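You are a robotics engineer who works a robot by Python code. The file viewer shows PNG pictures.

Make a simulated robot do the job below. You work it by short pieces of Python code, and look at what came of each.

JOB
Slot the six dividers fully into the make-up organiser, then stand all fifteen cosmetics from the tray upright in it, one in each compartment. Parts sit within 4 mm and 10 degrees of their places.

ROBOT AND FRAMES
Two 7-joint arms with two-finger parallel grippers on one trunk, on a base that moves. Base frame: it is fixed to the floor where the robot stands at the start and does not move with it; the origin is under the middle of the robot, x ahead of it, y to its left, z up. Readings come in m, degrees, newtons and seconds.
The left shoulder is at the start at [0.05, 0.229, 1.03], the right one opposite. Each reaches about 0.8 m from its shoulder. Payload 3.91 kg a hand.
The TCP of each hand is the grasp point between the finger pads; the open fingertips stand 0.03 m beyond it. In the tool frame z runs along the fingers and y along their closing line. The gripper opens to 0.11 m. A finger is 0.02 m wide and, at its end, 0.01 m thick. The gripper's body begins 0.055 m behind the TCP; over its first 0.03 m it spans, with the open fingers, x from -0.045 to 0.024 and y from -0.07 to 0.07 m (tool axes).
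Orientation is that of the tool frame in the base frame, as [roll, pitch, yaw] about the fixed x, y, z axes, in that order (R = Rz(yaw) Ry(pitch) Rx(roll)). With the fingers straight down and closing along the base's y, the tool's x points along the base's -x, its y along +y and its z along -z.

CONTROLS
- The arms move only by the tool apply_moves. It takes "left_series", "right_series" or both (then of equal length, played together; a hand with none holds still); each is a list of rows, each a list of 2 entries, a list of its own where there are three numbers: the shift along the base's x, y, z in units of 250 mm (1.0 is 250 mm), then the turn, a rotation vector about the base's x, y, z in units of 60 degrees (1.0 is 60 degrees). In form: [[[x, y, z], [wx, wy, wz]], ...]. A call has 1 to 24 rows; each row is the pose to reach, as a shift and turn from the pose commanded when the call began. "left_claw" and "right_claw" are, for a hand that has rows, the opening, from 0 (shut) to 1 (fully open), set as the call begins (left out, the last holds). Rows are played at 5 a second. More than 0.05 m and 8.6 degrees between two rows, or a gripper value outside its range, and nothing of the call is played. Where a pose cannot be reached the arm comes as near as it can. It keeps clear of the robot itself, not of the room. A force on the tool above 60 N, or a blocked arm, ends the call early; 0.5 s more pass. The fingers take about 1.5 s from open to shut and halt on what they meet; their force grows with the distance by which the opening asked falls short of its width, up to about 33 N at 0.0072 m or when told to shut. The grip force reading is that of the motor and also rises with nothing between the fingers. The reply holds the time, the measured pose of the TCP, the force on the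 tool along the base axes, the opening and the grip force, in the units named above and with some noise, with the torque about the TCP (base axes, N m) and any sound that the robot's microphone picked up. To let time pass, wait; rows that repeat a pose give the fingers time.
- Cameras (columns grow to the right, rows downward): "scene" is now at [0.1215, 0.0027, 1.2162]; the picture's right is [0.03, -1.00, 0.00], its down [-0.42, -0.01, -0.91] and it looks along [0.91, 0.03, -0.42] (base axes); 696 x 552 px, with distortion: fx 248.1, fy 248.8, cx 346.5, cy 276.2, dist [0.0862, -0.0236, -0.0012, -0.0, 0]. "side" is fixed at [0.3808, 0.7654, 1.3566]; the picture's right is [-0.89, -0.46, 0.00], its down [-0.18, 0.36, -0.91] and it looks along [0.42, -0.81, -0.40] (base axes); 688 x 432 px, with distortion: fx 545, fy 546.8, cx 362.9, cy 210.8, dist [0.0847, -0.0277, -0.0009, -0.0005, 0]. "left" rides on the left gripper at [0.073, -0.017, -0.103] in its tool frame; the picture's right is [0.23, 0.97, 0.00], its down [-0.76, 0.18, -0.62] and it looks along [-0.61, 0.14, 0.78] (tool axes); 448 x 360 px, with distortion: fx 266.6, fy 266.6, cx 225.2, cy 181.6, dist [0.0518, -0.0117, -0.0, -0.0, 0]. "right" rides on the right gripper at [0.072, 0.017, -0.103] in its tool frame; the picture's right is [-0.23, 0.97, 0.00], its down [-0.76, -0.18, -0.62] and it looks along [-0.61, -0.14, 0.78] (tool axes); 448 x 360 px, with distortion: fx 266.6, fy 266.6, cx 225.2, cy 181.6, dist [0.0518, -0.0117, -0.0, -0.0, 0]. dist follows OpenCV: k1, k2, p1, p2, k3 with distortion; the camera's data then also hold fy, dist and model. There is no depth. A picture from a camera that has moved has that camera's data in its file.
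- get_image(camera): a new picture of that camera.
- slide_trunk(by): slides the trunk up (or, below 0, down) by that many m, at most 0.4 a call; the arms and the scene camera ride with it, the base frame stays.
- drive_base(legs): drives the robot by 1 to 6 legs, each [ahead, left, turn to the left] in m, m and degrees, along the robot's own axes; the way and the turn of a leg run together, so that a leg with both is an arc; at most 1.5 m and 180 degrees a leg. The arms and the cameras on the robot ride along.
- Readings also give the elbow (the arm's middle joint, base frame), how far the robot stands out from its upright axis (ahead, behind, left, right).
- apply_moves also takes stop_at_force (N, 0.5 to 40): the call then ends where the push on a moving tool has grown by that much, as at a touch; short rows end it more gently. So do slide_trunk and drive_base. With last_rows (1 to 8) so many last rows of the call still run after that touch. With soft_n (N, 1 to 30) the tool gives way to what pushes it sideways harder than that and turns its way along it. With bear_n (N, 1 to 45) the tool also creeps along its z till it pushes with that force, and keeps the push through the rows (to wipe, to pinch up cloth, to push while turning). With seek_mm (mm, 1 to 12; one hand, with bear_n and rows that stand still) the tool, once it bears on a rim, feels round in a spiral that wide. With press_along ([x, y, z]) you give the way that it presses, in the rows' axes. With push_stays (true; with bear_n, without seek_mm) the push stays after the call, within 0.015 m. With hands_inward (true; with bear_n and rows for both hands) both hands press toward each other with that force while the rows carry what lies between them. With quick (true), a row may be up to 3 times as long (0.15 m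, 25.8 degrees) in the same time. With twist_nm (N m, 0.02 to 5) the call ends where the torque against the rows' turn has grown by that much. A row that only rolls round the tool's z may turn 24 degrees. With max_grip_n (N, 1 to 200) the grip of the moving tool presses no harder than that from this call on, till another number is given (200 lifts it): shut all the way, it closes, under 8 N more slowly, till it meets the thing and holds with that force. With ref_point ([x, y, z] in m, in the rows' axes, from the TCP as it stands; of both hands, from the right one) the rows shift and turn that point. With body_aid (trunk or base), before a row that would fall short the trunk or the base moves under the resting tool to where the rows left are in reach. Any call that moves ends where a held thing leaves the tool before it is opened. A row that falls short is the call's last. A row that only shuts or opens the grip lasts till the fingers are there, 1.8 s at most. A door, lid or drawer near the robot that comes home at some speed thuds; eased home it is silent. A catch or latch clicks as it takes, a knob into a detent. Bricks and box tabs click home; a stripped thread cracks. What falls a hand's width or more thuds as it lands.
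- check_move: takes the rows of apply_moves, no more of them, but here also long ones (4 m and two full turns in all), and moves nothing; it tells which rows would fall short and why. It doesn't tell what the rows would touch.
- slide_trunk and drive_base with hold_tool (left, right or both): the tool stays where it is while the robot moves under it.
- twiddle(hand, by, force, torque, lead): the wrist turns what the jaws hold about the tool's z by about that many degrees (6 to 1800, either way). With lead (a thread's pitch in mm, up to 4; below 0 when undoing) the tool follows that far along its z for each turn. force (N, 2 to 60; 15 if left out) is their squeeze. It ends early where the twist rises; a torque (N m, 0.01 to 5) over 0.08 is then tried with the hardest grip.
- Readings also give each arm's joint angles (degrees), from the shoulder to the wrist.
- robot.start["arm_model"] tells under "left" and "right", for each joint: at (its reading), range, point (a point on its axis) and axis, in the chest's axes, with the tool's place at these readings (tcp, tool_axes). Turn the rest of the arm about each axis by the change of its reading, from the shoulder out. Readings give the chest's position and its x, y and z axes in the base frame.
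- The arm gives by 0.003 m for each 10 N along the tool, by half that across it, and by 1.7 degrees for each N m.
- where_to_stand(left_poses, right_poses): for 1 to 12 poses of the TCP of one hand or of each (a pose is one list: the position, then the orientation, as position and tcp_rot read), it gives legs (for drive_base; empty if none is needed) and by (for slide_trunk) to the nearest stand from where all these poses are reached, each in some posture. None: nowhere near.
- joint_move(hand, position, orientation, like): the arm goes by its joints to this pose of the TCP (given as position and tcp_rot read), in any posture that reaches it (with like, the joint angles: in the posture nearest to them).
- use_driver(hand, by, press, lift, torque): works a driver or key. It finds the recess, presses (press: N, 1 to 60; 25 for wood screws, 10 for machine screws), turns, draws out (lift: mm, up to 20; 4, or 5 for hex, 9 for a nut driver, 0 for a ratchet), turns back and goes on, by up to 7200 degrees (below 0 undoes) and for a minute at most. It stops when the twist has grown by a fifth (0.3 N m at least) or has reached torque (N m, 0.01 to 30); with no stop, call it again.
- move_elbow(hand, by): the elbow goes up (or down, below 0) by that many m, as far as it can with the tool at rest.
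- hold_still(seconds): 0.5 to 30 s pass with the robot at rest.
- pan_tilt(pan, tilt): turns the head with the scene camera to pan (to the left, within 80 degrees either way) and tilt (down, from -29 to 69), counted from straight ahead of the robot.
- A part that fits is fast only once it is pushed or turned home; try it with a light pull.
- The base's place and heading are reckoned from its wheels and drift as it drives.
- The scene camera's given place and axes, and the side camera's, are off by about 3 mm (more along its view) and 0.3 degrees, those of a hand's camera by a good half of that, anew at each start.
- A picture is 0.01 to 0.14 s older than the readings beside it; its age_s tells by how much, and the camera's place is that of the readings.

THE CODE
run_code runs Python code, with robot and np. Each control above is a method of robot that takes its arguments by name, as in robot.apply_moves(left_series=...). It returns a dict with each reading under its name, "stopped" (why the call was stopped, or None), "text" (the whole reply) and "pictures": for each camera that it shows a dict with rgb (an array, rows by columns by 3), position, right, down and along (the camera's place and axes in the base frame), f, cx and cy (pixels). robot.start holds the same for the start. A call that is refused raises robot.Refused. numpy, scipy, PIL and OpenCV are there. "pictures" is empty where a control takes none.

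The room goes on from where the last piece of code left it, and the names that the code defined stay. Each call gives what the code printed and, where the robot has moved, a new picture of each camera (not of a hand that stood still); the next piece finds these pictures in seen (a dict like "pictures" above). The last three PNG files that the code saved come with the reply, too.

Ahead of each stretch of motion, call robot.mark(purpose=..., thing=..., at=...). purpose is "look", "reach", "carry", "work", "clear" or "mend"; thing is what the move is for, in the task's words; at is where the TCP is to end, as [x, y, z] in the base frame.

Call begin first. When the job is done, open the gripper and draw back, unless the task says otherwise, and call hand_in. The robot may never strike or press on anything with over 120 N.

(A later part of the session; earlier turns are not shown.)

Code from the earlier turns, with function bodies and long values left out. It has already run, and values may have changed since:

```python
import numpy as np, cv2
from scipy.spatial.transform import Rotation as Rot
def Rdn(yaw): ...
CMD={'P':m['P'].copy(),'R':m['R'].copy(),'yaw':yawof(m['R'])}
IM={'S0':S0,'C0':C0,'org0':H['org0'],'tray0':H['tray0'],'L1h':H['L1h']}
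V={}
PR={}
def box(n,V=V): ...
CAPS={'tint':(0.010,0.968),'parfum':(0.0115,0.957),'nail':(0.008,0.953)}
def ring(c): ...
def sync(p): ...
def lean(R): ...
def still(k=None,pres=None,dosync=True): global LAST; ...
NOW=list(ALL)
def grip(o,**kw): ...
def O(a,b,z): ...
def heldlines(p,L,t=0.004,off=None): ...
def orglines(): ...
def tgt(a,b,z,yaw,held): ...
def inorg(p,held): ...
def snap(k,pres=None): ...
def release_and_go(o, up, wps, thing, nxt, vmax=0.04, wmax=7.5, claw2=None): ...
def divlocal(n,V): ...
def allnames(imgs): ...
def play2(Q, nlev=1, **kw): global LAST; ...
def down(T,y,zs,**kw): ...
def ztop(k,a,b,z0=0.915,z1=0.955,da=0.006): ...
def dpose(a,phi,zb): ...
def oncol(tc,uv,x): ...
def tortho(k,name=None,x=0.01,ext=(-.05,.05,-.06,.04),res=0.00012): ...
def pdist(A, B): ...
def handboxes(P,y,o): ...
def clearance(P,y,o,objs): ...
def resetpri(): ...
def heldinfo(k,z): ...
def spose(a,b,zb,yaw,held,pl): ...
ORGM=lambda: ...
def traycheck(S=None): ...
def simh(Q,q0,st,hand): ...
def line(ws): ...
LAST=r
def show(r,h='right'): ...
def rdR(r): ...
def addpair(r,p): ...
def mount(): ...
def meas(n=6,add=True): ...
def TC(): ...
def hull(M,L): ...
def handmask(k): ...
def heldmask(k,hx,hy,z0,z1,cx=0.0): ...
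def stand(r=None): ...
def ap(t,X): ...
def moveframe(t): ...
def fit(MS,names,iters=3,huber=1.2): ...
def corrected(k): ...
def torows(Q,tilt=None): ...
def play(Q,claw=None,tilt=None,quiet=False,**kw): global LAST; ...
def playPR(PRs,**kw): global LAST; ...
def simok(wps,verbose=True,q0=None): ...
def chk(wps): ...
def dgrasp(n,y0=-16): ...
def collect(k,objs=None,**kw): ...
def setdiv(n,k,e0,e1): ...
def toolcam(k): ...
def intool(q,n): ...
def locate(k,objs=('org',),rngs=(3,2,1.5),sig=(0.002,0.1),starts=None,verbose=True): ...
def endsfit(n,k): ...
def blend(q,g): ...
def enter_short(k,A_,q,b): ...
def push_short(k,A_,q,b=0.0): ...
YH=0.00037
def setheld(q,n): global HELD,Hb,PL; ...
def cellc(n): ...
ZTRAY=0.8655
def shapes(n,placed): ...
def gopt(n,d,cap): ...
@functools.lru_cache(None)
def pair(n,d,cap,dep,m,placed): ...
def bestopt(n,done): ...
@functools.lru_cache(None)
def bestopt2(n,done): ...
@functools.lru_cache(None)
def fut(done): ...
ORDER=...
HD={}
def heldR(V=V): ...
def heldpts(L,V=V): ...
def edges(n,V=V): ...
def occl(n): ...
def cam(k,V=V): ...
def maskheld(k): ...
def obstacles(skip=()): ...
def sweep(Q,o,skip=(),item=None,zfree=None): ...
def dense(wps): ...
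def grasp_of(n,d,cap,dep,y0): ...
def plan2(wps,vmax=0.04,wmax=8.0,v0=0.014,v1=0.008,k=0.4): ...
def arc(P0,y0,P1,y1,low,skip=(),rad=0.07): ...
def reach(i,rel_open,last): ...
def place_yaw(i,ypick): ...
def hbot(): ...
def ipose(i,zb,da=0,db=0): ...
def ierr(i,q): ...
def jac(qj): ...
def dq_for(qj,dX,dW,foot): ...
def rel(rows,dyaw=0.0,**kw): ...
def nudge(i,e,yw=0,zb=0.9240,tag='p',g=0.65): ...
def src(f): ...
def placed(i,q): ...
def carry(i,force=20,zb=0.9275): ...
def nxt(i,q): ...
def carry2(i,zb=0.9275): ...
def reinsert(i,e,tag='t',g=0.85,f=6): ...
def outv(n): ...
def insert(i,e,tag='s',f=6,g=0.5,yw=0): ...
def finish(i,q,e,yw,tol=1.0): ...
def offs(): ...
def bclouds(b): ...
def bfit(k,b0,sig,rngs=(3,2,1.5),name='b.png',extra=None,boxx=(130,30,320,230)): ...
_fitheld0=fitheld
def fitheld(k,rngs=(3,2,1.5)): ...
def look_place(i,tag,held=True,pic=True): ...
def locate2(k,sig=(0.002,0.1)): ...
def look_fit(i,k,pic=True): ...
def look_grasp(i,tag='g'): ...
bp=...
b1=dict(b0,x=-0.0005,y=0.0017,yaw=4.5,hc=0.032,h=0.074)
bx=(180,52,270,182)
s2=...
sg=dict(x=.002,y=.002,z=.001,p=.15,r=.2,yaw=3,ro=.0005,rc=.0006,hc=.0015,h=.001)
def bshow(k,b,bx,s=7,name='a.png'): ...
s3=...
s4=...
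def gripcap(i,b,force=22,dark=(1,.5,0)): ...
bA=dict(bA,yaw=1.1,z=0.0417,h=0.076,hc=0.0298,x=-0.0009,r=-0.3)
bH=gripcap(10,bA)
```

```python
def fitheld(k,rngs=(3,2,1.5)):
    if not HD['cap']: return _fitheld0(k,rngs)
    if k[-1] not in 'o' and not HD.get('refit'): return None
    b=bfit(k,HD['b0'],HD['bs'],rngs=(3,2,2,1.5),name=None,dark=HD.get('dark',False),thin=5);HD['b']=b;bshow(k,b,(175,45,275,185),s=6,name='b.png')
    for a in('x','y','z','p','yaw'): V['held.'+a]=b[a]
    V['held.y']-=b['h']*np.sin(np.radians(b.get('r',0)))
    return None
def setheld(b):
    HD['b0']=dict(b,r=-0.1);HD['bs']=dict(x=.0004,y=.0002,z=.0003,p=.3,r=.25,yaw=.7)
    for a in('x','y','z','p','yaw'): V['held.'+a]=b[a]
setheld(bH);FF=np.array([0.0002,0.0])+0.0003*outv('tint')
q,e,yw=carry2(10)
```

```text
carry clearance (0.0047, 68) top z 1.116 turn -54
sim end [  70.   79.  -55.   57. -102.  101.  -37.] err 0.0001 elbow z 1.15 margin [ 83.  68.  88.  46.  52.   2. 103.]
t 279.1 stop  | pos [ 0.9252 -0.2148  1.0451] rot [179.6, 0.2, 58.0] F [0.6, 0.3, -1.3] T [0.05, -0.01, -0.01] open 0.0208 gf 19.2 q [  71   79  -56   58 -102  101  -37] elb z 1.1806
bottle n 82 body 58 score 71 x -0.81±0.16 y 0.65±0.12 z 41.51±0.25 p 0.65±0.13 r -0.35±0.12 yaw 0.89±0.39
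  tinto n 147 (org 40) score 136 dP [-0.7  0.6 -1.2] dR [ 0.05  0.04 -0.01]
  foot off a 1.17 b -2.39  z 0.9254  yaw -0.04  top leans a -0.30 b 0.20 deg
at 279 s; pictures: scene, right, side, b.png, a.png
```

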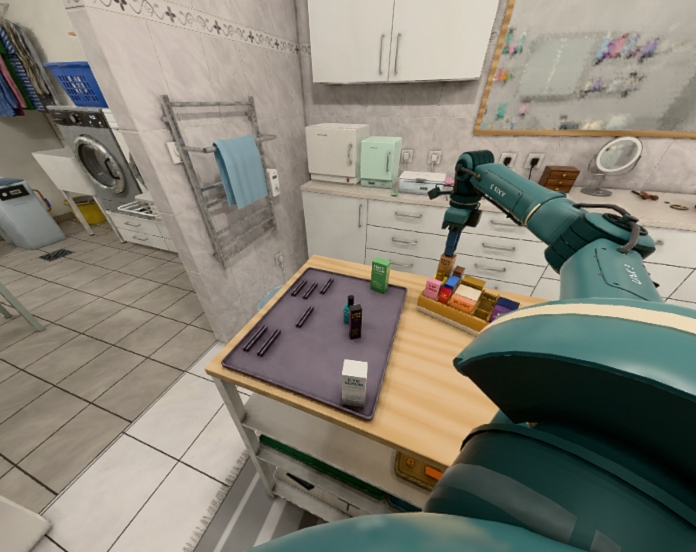

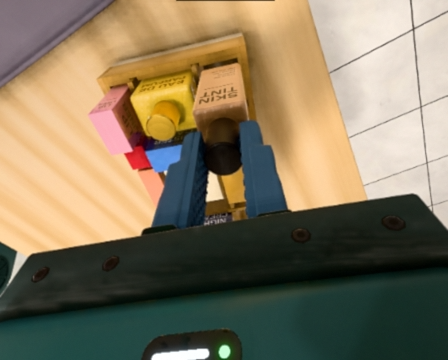

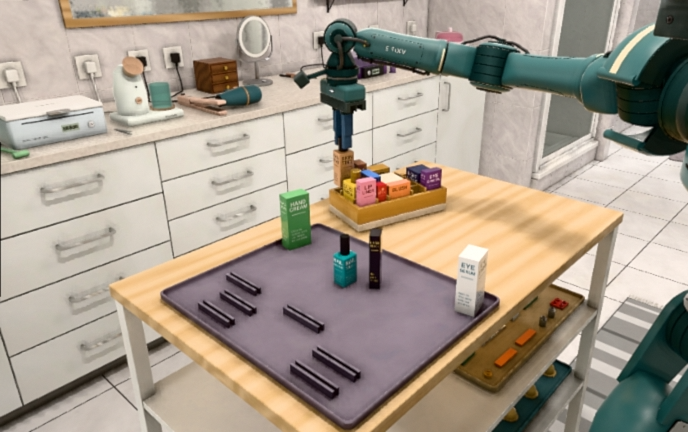

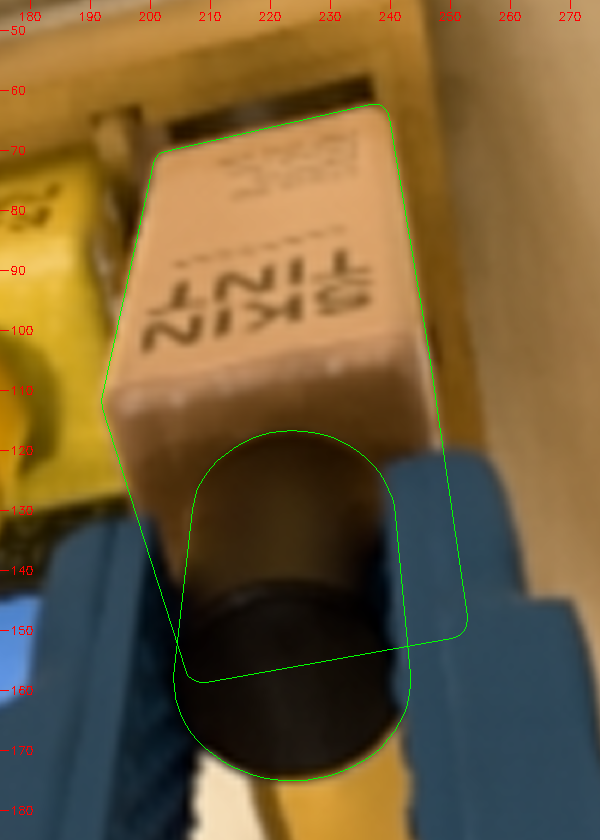

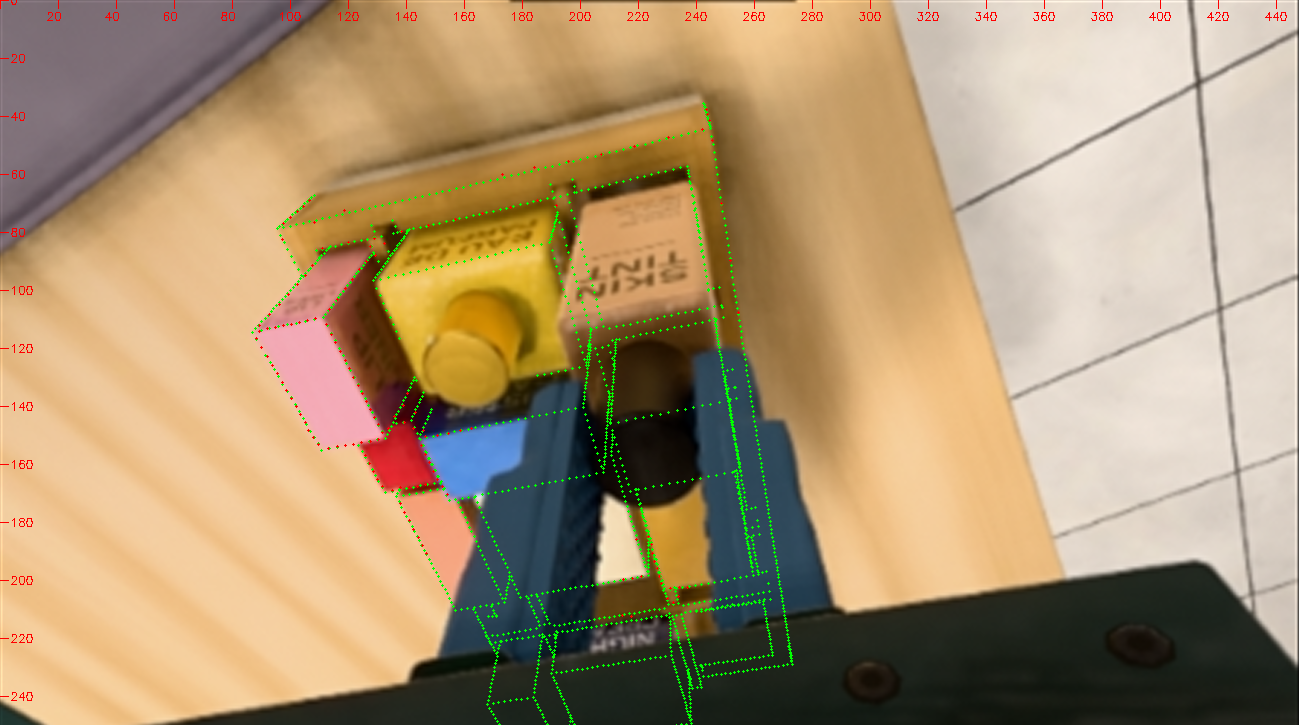

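```python
r,q,e=insert(10,e,g=0.65,yw=yw)
```

```text
t 282.2 stop stopped in row 12 (right hand): the force on the tool change | pos [ 0.9212 -0.2139  0.9964] rot [179.5, 0.2, 58.0] F [0.6, -0.3, 1.3] T [0.02, -0.03, 0.01] open 0.0208 gf 19.3 q [ 64  80 -58  60 -97  93 -36] elb z 1.1734
  tints n 140 (org 37) score 125 dP [ 1.2 -0.3 -1. ] dR [0.1  0.04 0.  ]
  foot off a 0.01 b 0.50  z 0.8778  yaw 0.03  top leans a -0.40 b 0.30 deg
at 282 s; pictures: scene, right, side
```

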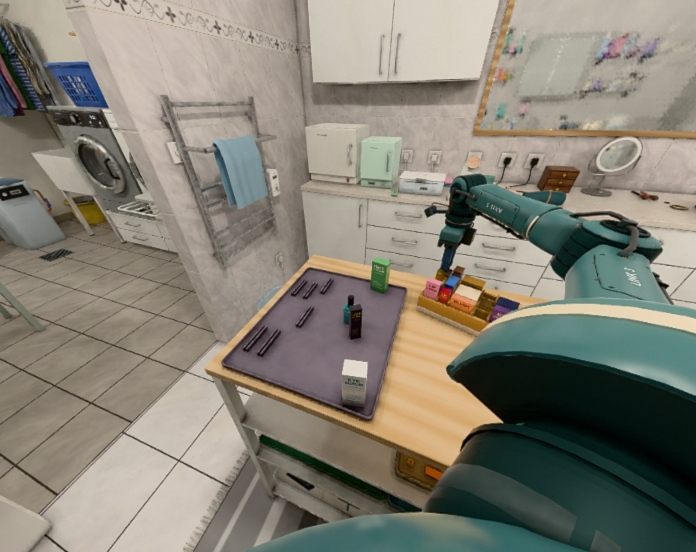

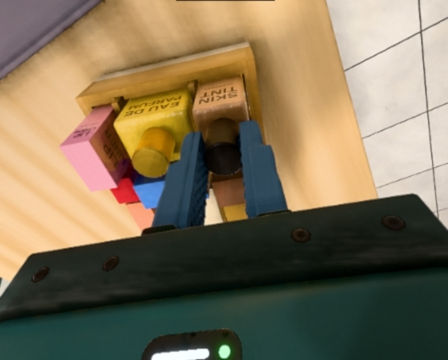

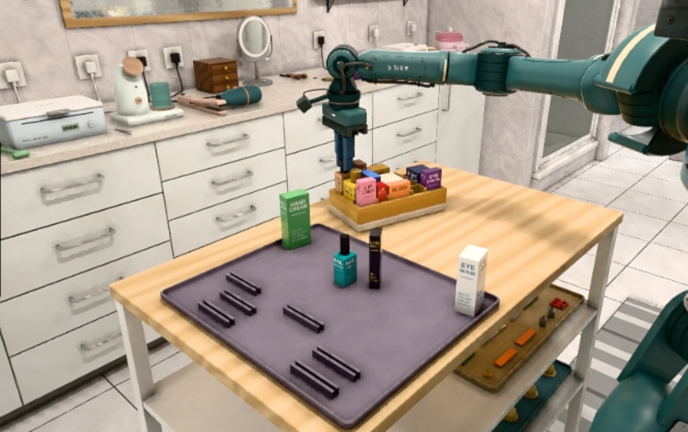

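```python
def intool(k,n):
    qq=corrected(k);X=qq['R'].T@(np.array([V[n+'.x'],V[n+'.y'],V[n+'.z']])-qq['P']);Rl=qq['R'].T@Rdn(V[n+'.yaw'])
    y_,p_,r_=Rot.from_matrix(Rl).as_euler('zyx',degrees=True);return qq,X,y_,p_,r_
for k in('redg','parfumg','nightg'):
    qq,X,y_,p_,r_=intool(k,'nail')
    b=dict(x=X[0],y=X[1],z=X[2],p=p_,r=r_,yaw=y_,ro=.002,rc=.0075,hc=CAPS['nail'][1]-V['nail.z'],h=V['nail.z']-ZTRAY,dx=.028,dy=.032)
    try:
        b2=bfit(k,b,dict(x=.002,y=.002,z=.001,p=.1,r=.1,yaw=3,rc=.0006,hc=.002,h=.001,dx=.002,dy=.002),rngs=(5,3,2,1.5),name=None)
        W=qq['P']+qq['R']@[b2['x'],b2['y'],b2['z']];print(k,np.round(W,4),'yaw %.1f'%(V['nail.yaw']-(b2['yaw']-y_)),'cap top %.4f foot %.4f'%(W[2]+b2['hc'],W[2]-b2['h']))
        if k=='parfumg': bshow(k,b2,(285,45,420,180),5,'a.png')
        if k=='redg': bshow(k,b2,(140,0,240,120),5,'b.png')
    except Exception as ex: print(k,ex)
print(box('nail'),CAPS['nail'])
```

```text
bottle n 129 body 66 score 102 x 48.33±0.23 y -4.31±0.18 z 24.76±0.97 p 0.34±0.09 r -0.40±0.08 yaw -78.82±0.40 rc 8.26±0.10 hc 34.23±0.51 h 53.17±0.99 dx 27.60±0.26 dy 31.64±0.33
redg [0.7801 0.053  0.9189] yaw -17.0 cap top 0.9531 foot 0.8657
bottle n 150 body 81 score 120 x -1.45±0.51 y 72.95±0.36 z 25.06±0.88 p 0.18±0.09 r 0.11±0.08 yaw -145.85±0.48 rc 8.14±0.08 hc 34.37±0.31 h 55.52±0.60 dx 27.81±0.25 dy 32.48±0.36
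parfumg [0.78   0.0525 0.92  ] yaw -17.8 cap top 0.9544 foot 0.8645
bottle n 168 body 94 score 119 x 27.06±0.33 y 70.96±0.35 z 25.73±0.91 p -0.06±0.08 r -0.05±0.09 yaw 131.32±0.32 rc 8.14±0.07 hc 34.09±0.34 h 55.18±0.72 dx 27.78±0.36 dy 31.59±0.23
nightg [0.7804 0.0531 0.9198] yaw -17.2 cap top 0.9539 foot 0.8646
[0.7807324109875776, 0.05287583571834487, -14.040751276187962, 0.028, 0.032, 0.9187535482979359] (0.007534510019165383, 0.9523320475108541)
at 282 s; pictures: b.png, a.png
```

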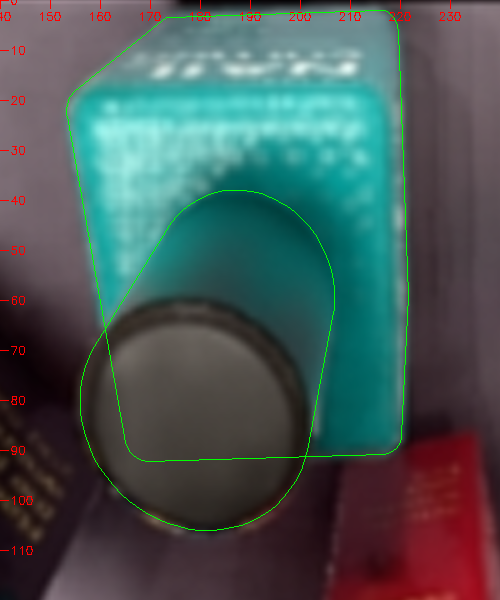

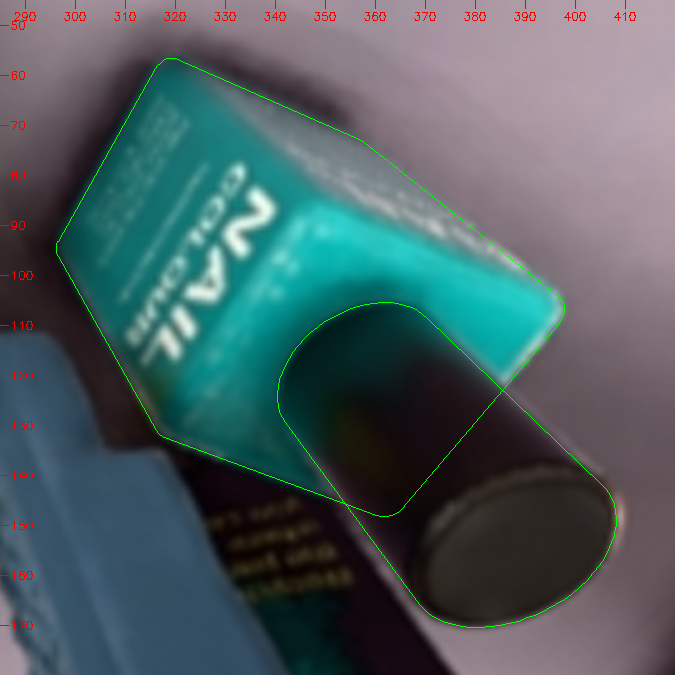

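```python
V['nail.x'],V['nail.y'],V['nail.yaw'],V['nail.z']=0.7802,0.0529,-17.3,0.9197;CAPS['nail']=(0.0082,0.9539)
def look_grasp(i,tag='g'):
    n=ORDER[i][0];k=n+tag;p=snap(k)
    if n in CAPS: return None
    return look_fit(i,k)
nxt(10,q)
k='nailg';P0=(IM[k]['P']+np.array(LAST['right_position']))/2;R0=IM[k]['R']
X=R0.T@(np.array([V['nail.x'],V['nail.y'],V['nail.z']])-P0);y_,p_,r_=Rot.from_matrix(R0.T@Rdn(V['nail.yaw']-180)).as_euler('zyx',degrees=True)
b=dict(x=X[0],y=X[1],z=X[2],p=p_+.15,r=r_,yaw=y_,ro=.002,rc=.0082,hc=.0342,h=.0542,dx=.028,dy=.032);print(np.round(X*1000,1),y_,p_,r_)
bA=bfit(k,b,dict(x=.002,y=.002,z=.001,p=.15,r=.15,yaw=1.0,h=.0005),rngs=(4,3,2,1.5),name=None);bshow(k,bA,(180,52,270,182))
```

```text
tint registered [-0.52  0.9 ] top 0.9540 measured 0.9538
path clearance (0.0066, 57) (0.0066, 57) top z 1.044
sim end [  62.   62.  -59.   93. -103.   96.   89.] err 0.0000 elbow z 1.13 margin [101.  67.  88.  51.  61.  10.  83.]
t 286.4 stop  | pos [0.7794 0.0548 0.9624] rot [179.9, 0.2, -17.3] F [0.7, 0.4, 0.2] T [-0.02, 0.0, 0.02] open 0.0309 gf 0.0 q [  62   62  -60   93 -102   96   89] elb z 1.1265
nailg [0.7811 0.0544 0.9627] yaw 162.76 lean [ 0.03 -0.28] cmd [0.7803 0.0533 0.9629] -197.30
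[ 0.7  1.7 42.8] 0.05831082871857864 0.27948167754473874 -0.02926512942659814
bottle n 113 body 60 score 89 x -0.97±0.29 y 2.28±0.09 z 43.84±0.46 p 0.42±0.14 r -0.17±0.09 yaw -0.42±0.56 h 54.11±0.46
at 286 s; pictures: scene, right, side, a.png
```

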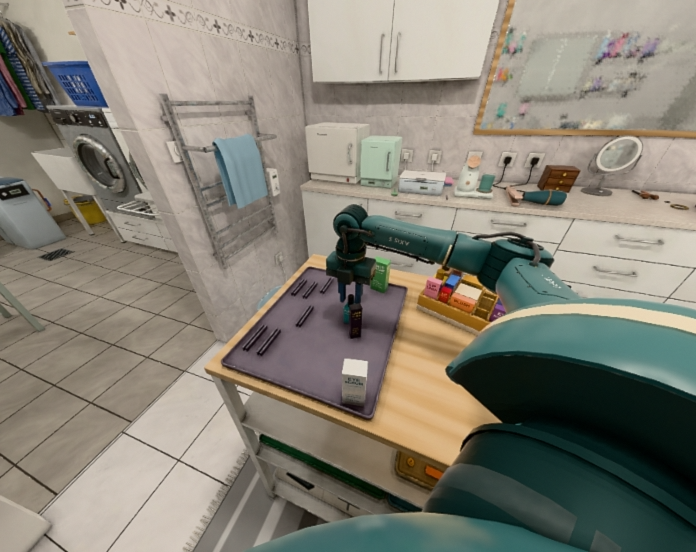

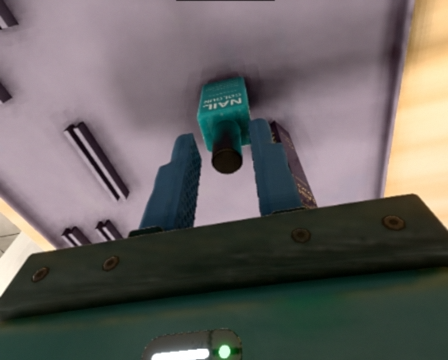

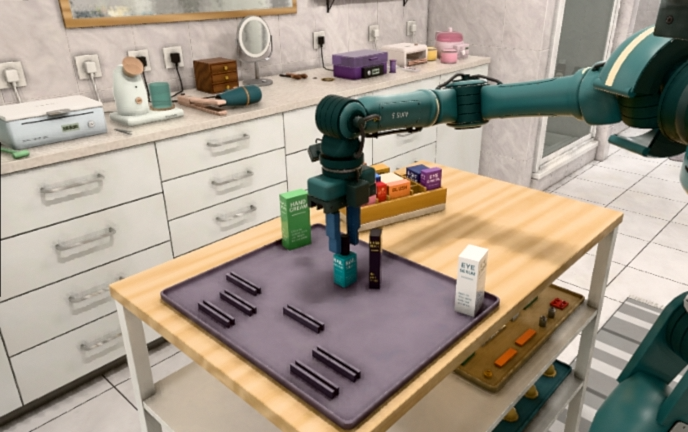

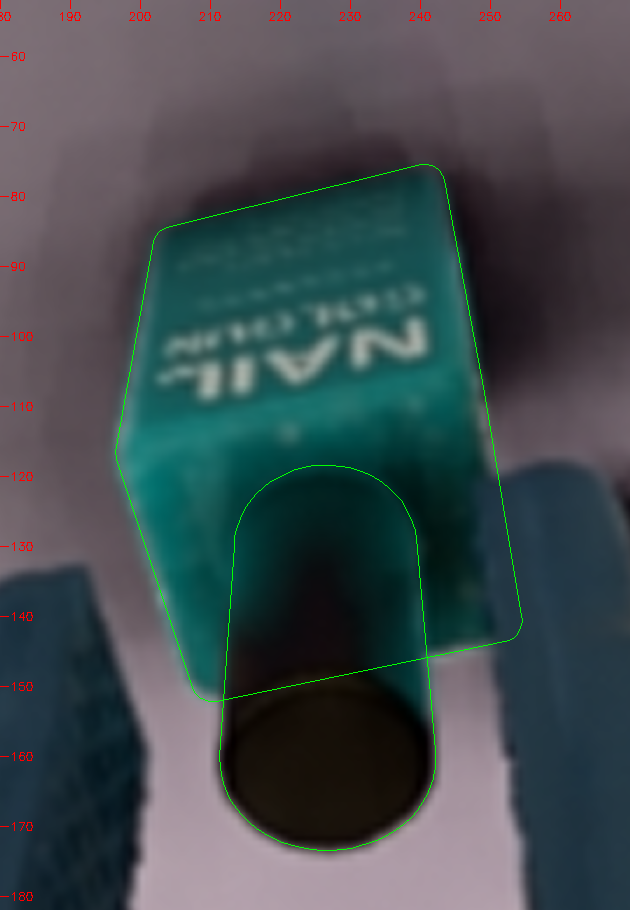

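```python
Pq=np.array([V['nail.x'],V['nail.y'],V['nail.z']])-R0@[bA['x'],bA['y'],bA['z']];print(Pq,P0)
HD['q']=dict(P=(Pq*2+P0)/3,R=R0)
bH=gripcap(11,bA,dark=False)
assert abs(bH['yaw'])<3 and abs(bH['p'])<1.5
setheld(bH);FF=np.array([0.0002,0.0])+0.0003*outv('nail')
q,e,yw=carry2(11)
```

```text
[0.782  0.0547 0.9635] [0.7803 0.0546 0.9625]
t 287.3 stop  | pos [0.7812 0.0515 0.9635] rot [179.9, 0.2, -17.4] F [-0.3, 0.0, 0.6] T [-0.02, 0.0, 0.0] open 0.0154 gf 18.2 q [  62   62  -60   93 -102   96   89] elb z 1.1289
nailh [0.7811 0.0536 0.9628] yaw 162.58 lean [ 0.01 -0.3 ] cmd [0.7807 0.0529 0.9632] -197.26
bottle n 68 body 46 score 60 x -1.56±0.31 y 0.61±0.14 z 43.95±0.56 p 0.32±0.23 r -0.09±0.15 yaw -0.20±0.72
carry clearance (0.0043, 89) top z 1.088 turn 74
sim end [ 65. 102. -68.  73. -84.  89. -40.] err 0.0001 elbow z 1.13 margin [95. 45. 79. 49. 63.  4. 82.]
t 291.4 stop  | pos [ 0.8543 -0.321   1.0257] rot [-179.9, 0.2, 56.7] F [0.1, -0.7, -0.1] T [0.02, 0.0, 0.02] open 0.0155 gf 20.0 q [ 64 103 -68  74 -84  88 -40] elb z 1.2243
bottle n 59 body 42 score 49 x -1.61±0.16 y 0.65±0.12 z 44.01±0.26 p 0.10±0.16 r -0.17±0.16 yaw -0.25±0.47
  nailo n 227 (org 59) score 208 dP [-0.4 -0.2 -0.2] dR [-0.02  0.04 -0.01]
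  foot off a -0.75 b -0.37  z 0.9264  yaw -0.22  top leans a 0.25 b -0.12 deg
at 291 s; pictures: scene, right, side, b.png, a.png
```

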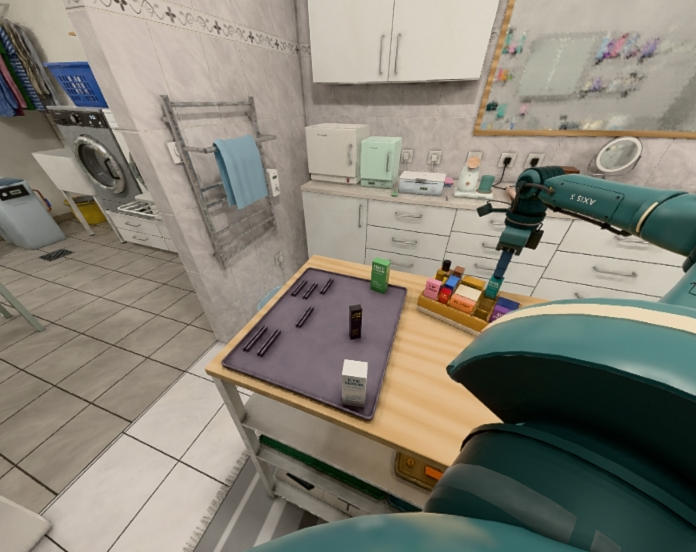

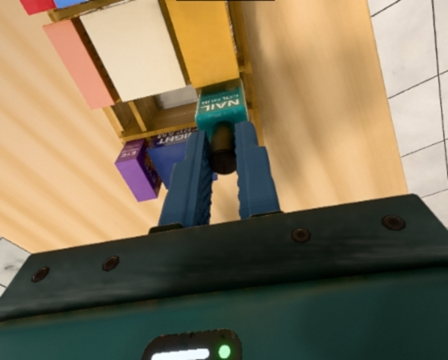

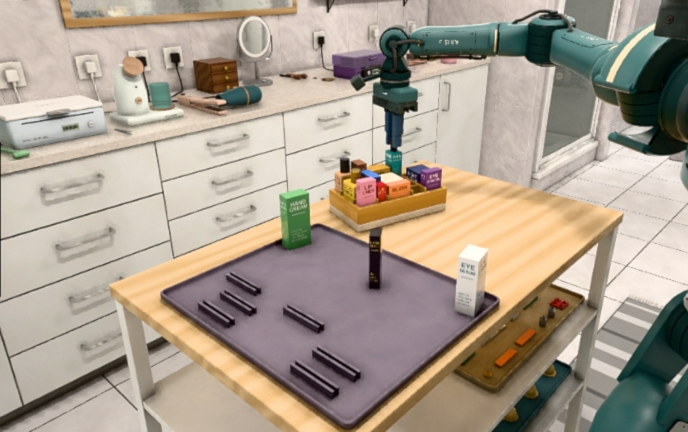

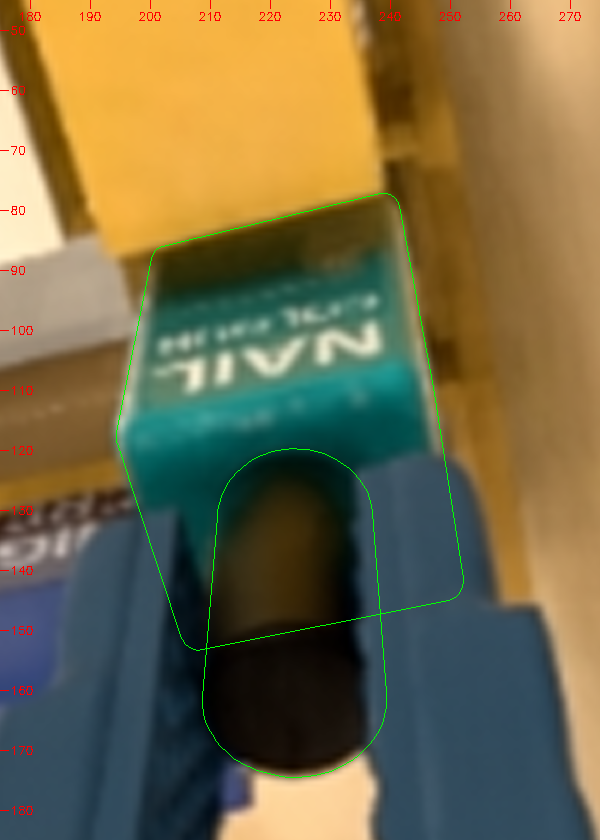

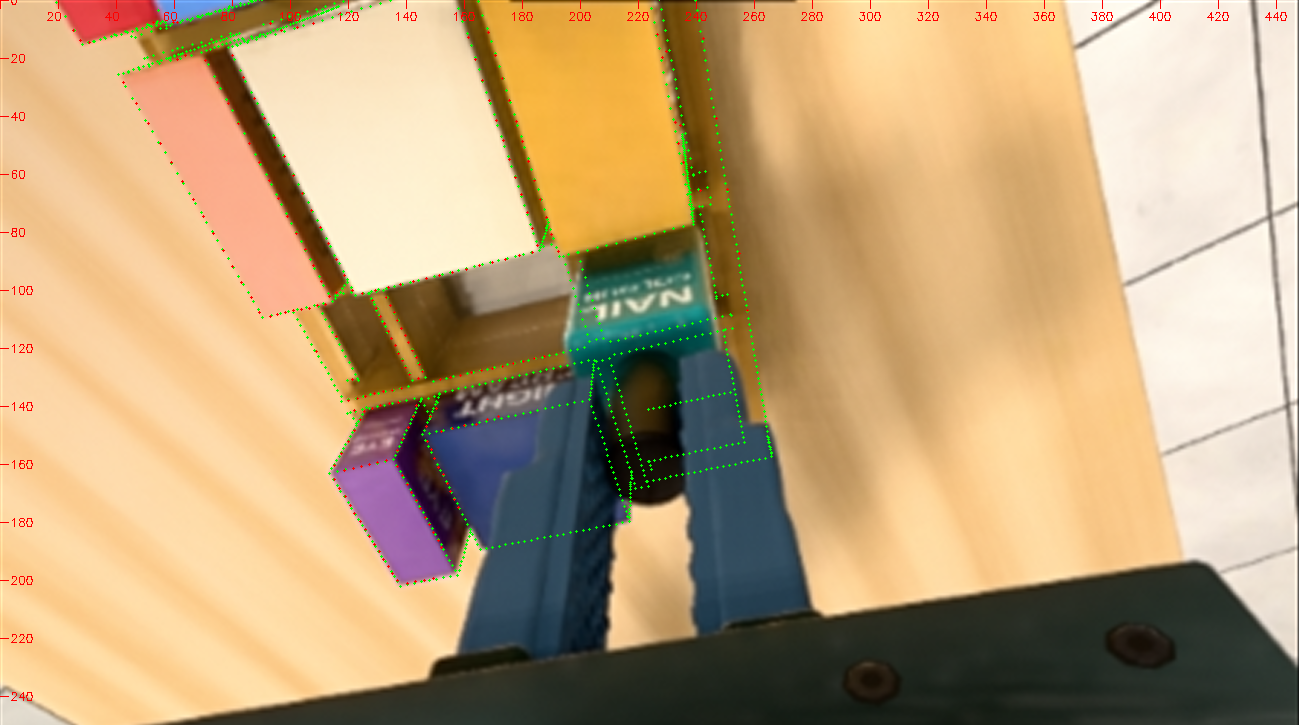

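```python
V['held.p']=0.33;e,yw=ierr(11,q)
r,q,e=finish(11,q,e,yw)
```

```text
foot off a -0.53 b -0.37  z 0.9264  yaw -0.22  top leans a 0.02 b -0.12 deg
t 294.5 stop stopped in row 12 (right hand): the force on the tool change | pos [ 0.8546 -0.3202  0.9766] rot [180.0, 0.2, 56.7] F [0.1, 0.5, 1.4] T [-0.02, -0.05, 0.0] open 0.0155 gf 20.2 q [ 60 102 -75  74 -81  79 -40] elb z 1.2236
  nails n 262 (org 83) score 236 dP [ 0.2 -0.3 -1.5] dR [-0.07  0.05 -0.06]
  foot off a 0.70 b 0.68  z 0.8781  yaw -0.16  top leans a 0.00 b -0.13 deg
at 294 s; pictures: scene, right, side
```

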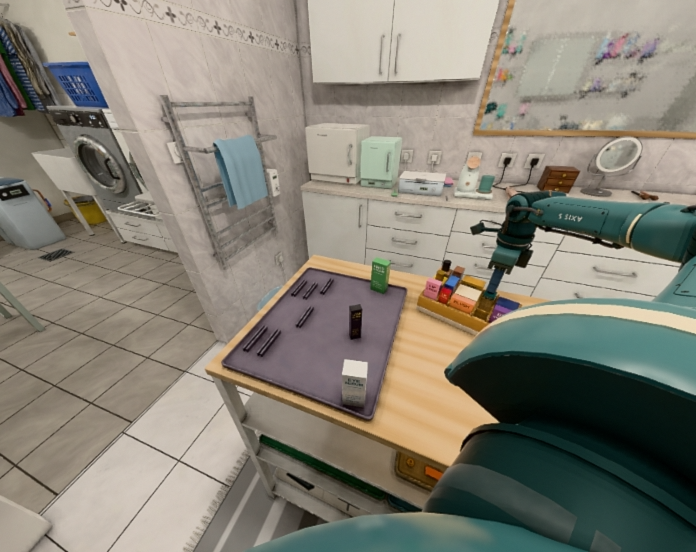

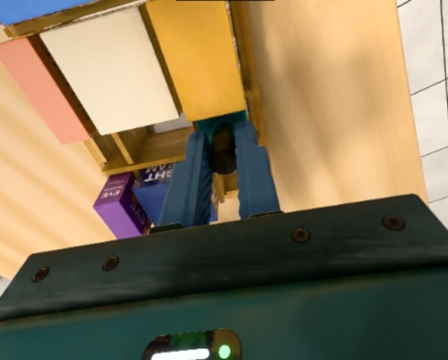

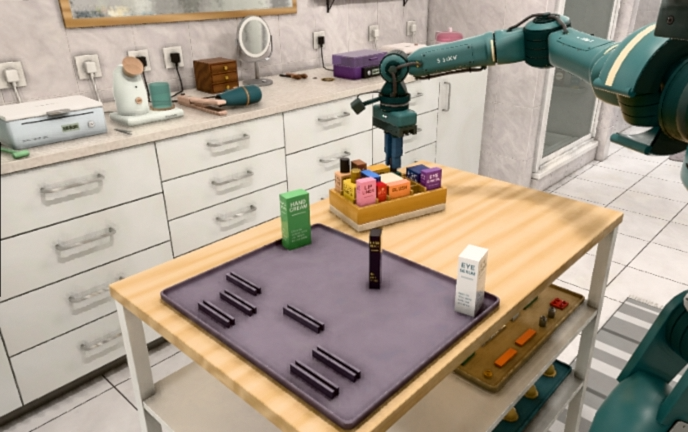

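```python
qg=nxt(11,q)
```

```text
nail registered [0.7  0.56] top 0.9322 measured 0.9322
path clearance (0.0066, 67) (0.0066, 67) top z 1.027
sim end [ 63.  68. -63. 106. -99.  94. -29.] err 0.0000 elbow z 1.14 margin [102.  44.  76.  37.  65.  15. 132.]
t 298.7 stop  | pos [0.7293 0.0374 0.9741] rot [-180.0, -0.1, 109.4] F [-0.4, 0.8, 0.7] T [0.02, 0.02, -0.01] open 0.0324 gf 0.0 q [ 63  69 -63 107 -99  94 -29] elb z 1.1468
blackg [0.7287 0.0364 0.9736] yaw -70.68 lean [0.19 0.06] cmd [0.7299 0.0384 0.973 ] -70.88
black in tool [ 0.51  0.51 11.38] yaw off -0.62 lean [0.11 0.04] n 81 own 70 dP [1.6 0.6 1.6] top 0.9638
at 299 s; pictures: scene, right, side, a.png
```

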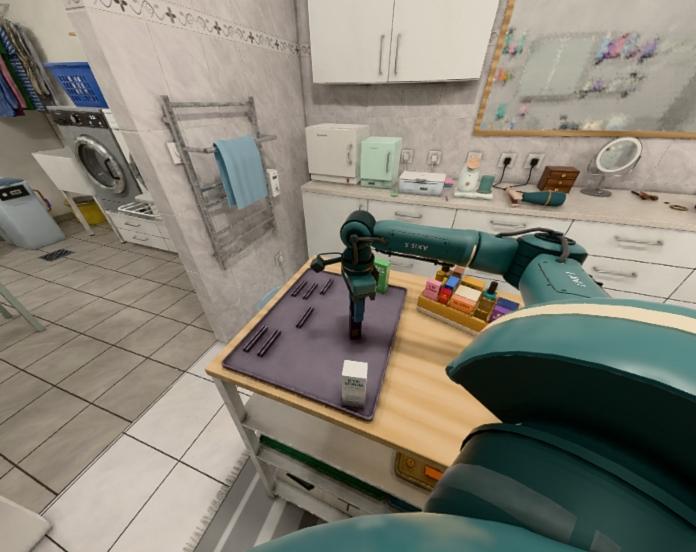

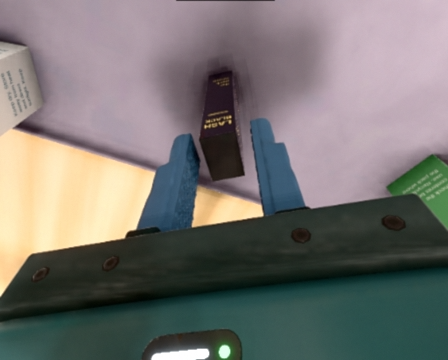

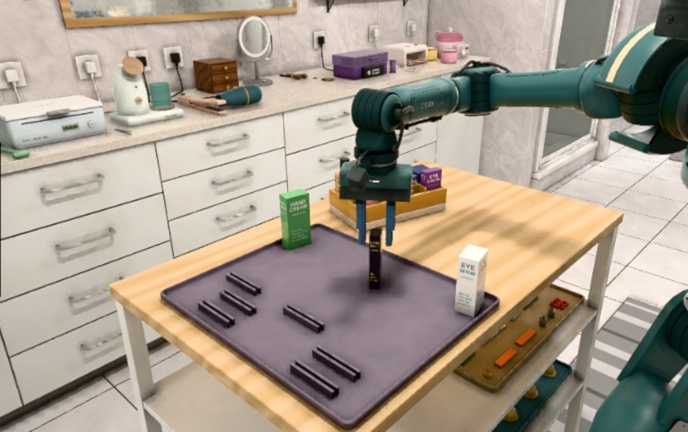

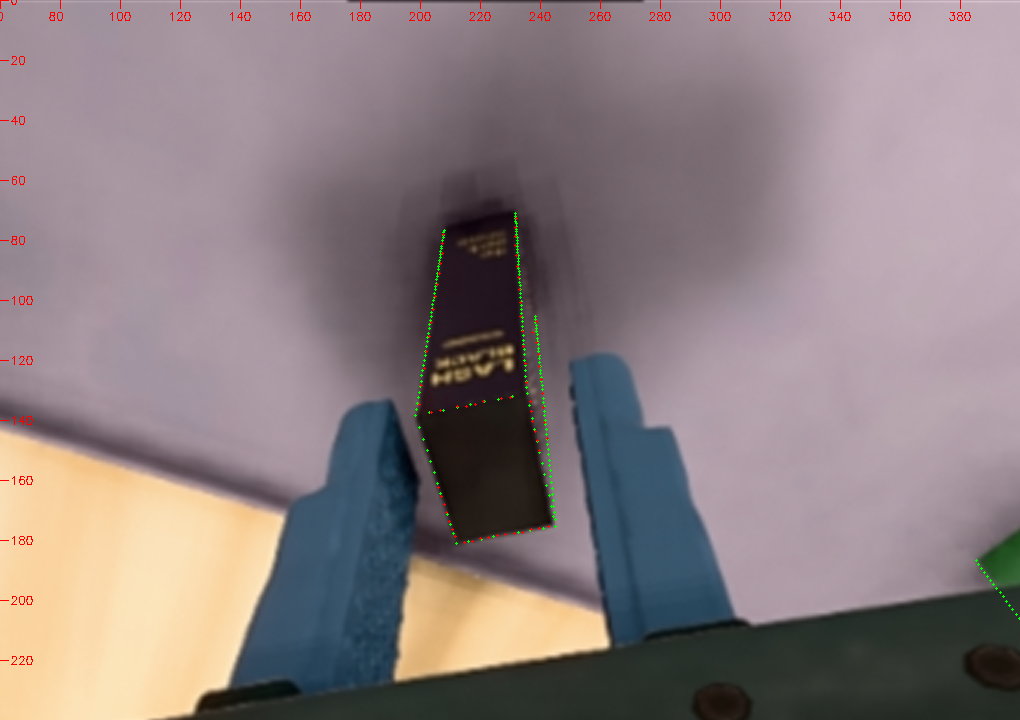

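```python
sc_=src(carry).replace("par('held.p',-pl[1],.2)","par('held.p',-pl[1]+0.2,.2)").replace("par('held.z',X[2],.0004)","par('held.z',X[2],.0006)");exec(sc_)
HD['X']=np.array([0.00095,0.0005,0.0107]);HD['q']['P']=HD['q']['P']+np.array([-0.0003,0,-0.0007])
FF=np.array([0.0002,0.0])+0.0003*outv('black')
q,e,yw=carry(12)
```

```text
t 299.8 stop  | pos [0.7292 0.0375 0.9742] rot [-180.0, -0.1, 109.4] F [-0.5, 0.2, -0.1] T [-0.02, 0.01, -0.02] open 0.0176 gf 18.4 q [ 63  69 -63 107 -99  94 -29] elb z 1.1432
carry clearance (0.006, 68) top z 1.091 turn -52
sim end [ 68. 113. -72.  99. -82.  86. -26.] err 0.0000 elbow z 1.15 margin [ 97.  34.  75.  35.  67.   6. 143.]
t 303.2 stop  | pos [ 0.7785 -0.274   1.0347] rot [179.7, 0.2, 57.2] F [-0.3, 0.9, -1.7] T [-0.02, 0.0, -0.01] open 0.0176 gf 18.2 q [ 69 113 -72  99 -82  87 -26] elb z 1.2392
held n 36 score 23 xyz [ 0.91  0.69 10.93] pitch,yaw [0.41 0.02] prior [ 0.95  0.37 10.7 ] 0.16 edges [0 6 0 6 4 2 0 7 3 0 0 8]
  blacko n 165 (org 57) score 145 dP [-0.9 -0.3 -2.2] dR [-0.04  0.01 -0.05]
  foot off a -0.05 b 1.13  z 0.9245  yaw 0.07  top leans a -0.06 b 0.16 deg
at 303 s; pictures: scene, right, side, a.png, b.png
```

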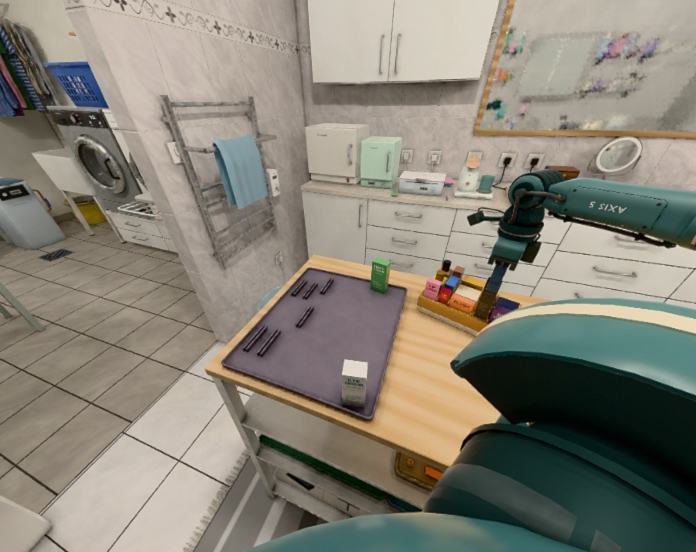

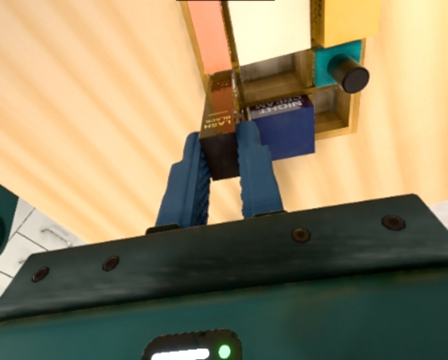

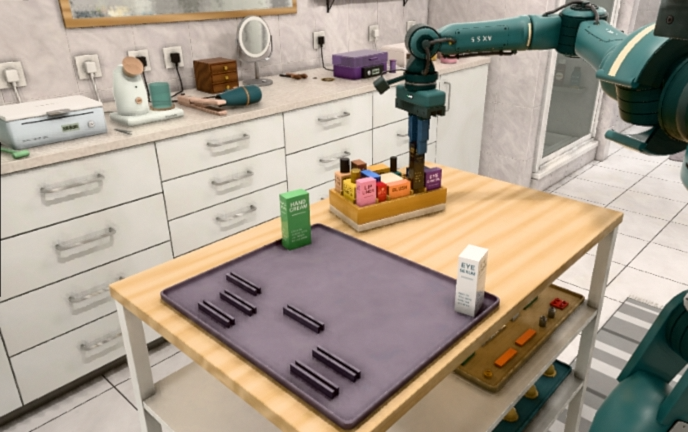

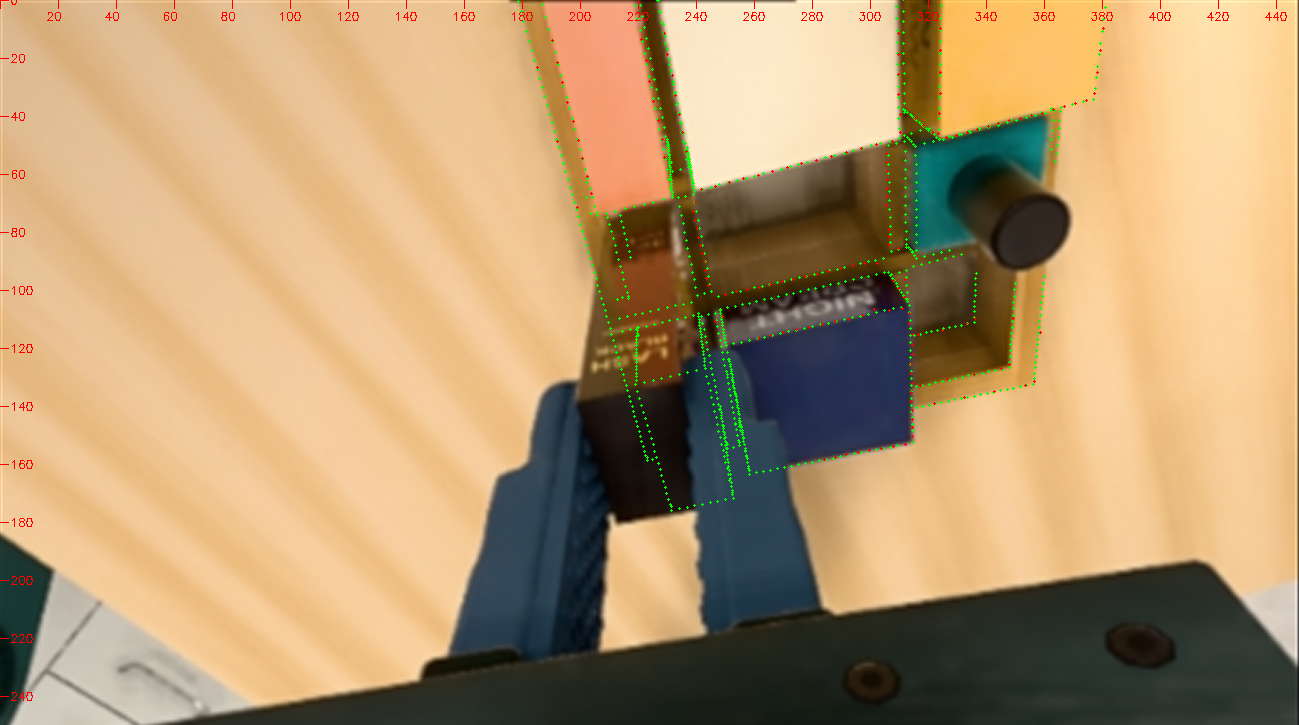

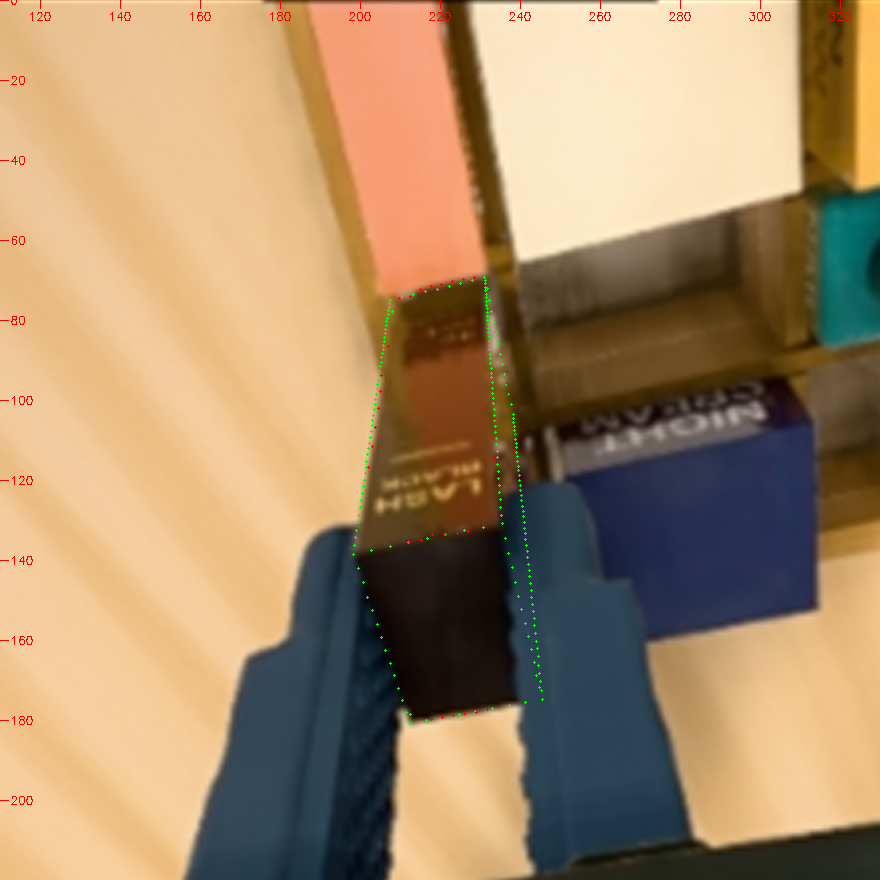

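```python
_fitheld0('blackg');e,yw=ierr(12,q)
V['held.y']=0.0005;e,yw=ierr(12,q)
PR['held.p']=(V['held.p'],0.05)
r,q,e=finish(12,q,e,yw)
```

```text
held n 67 score 57 xyz [ 0.69  0.62 11.07] pitch,yaw [0.27 0.11] prior [ 0.95  0.37 10.7 ] 0.16 edges [ 6 11  4  8  7  9  0 11  3  0  0  8]
  foot off a -0.52 b 1.20  z 0.9243  yaw -0.01  top leans a 0.08 b 0.16 deg
  foot off a -0.52 b 1.31  z 0.9243  yaw -0.01  top leans a 0.08 b 0.16 deg
t 306.4 stop stopped in row 12 (right hand): the force on the tool change | pos [ 0.782  -0.2749  0.9888] rot [179.6, 0.2, 57.2] F [-0.7, 0.6, 0.8] T [0.03, -0.03, 0.0] open 0.0176 gf 18.8 q [ 66 112 -78  99 -83  79 -26] elb z 1.2351
held n 21 score 17 xyz [ 0.72  0.37 11.08] pitch,yaw [0.27 0.01] prior [ 0.95  0.37 10.7 ] 0.27 edges [0 6 0 6 4 1 0 2 0 0 0 2]
  blacks n 168 (org 47) score 154 dP [ 0.6 -0.4 -1. ] dR [-0.03  0.02 -0.04]
  foot off a 0.32 b -1.12  z 0.8779  yaw 0.07  top leans a 0.12 b 0.11 deg
at 306 s; pictures: scene, right, side
```

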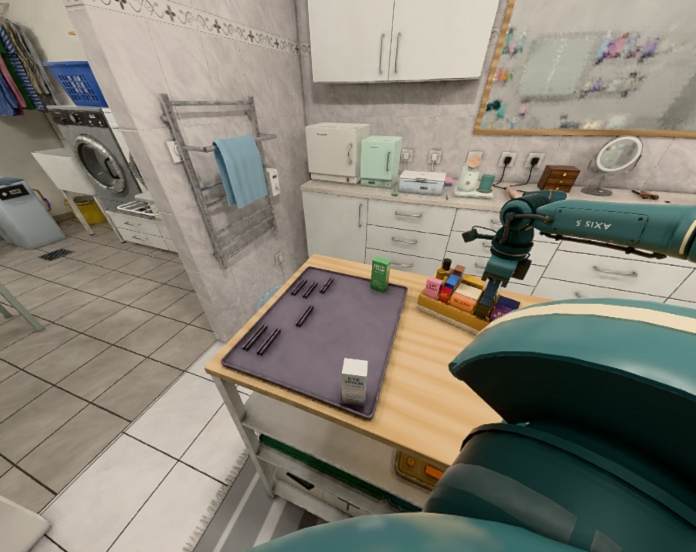

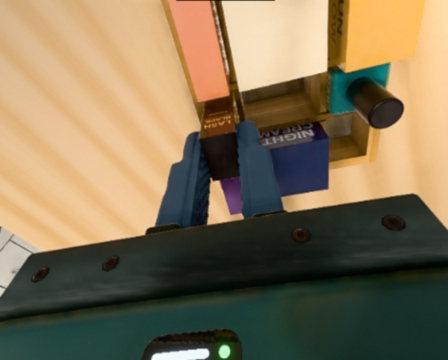

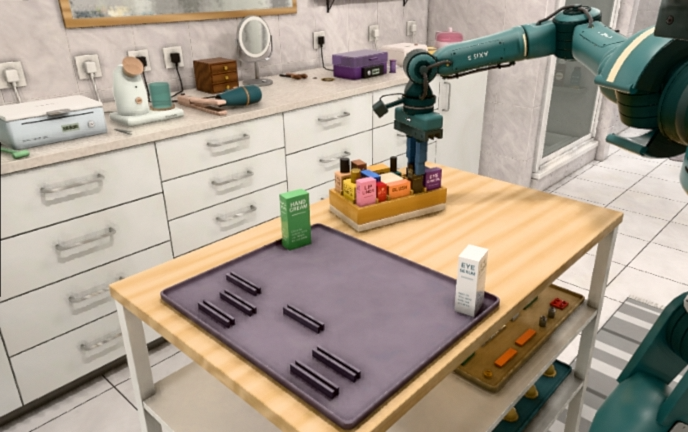

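```python
qg=nxt(12,q)
print([ (j['range']) for j in robot.start['arm_model']['right']['joints']] if 'joints' in robot.start['arm_model']['right'] else robot.start['arm_model']['right'].keys())
print(LAST.get('chest_position',[k for k in LAST if 'chest' in k]))
```

```text
black registered [ 0.53 -0.93] top 0.9763 measured 0.9762
path clearance (0.0066, 52) (0.0066, 52) top z 1.036
sim end [  73.   57.  -61.   52. -106.   95.  -26.] err 0.0002 elbow z 1.15 margin [ 92.  34.  72.  45.  58.  13. 146.]
t 310.2 stop  | pos [ 0.9322 -0.0294  0.9817] rot [-180.0, -0.3, 62.3] F [-0.6, 0.8, -0.1] T [0.02, 0.02, -0.04] open 0.0419 gf 0.1 q [  73   57  -62   52 -105   95  -26] elb z 1.1516
handg [ 0.9318 -0.0281  0.9809] yaw -117.96 lean [0.15 0.33] cmd [ 0.931  -0.0284  0.9806] -117.62
hand in tool [-0.82 -1.13  9.79] yaw off 0.25 lean [0.17 0.28] n 78 own 78 dP [ 0.6 -0.3  0.4] top 0.9716
dict_keys(['at', 'range', 'point', 'axis', 'slides', 'tcp', 'tool_axes'])
['chest position', 'chest axes']
at 310 s; pictures: scene, right, side, a.png
```

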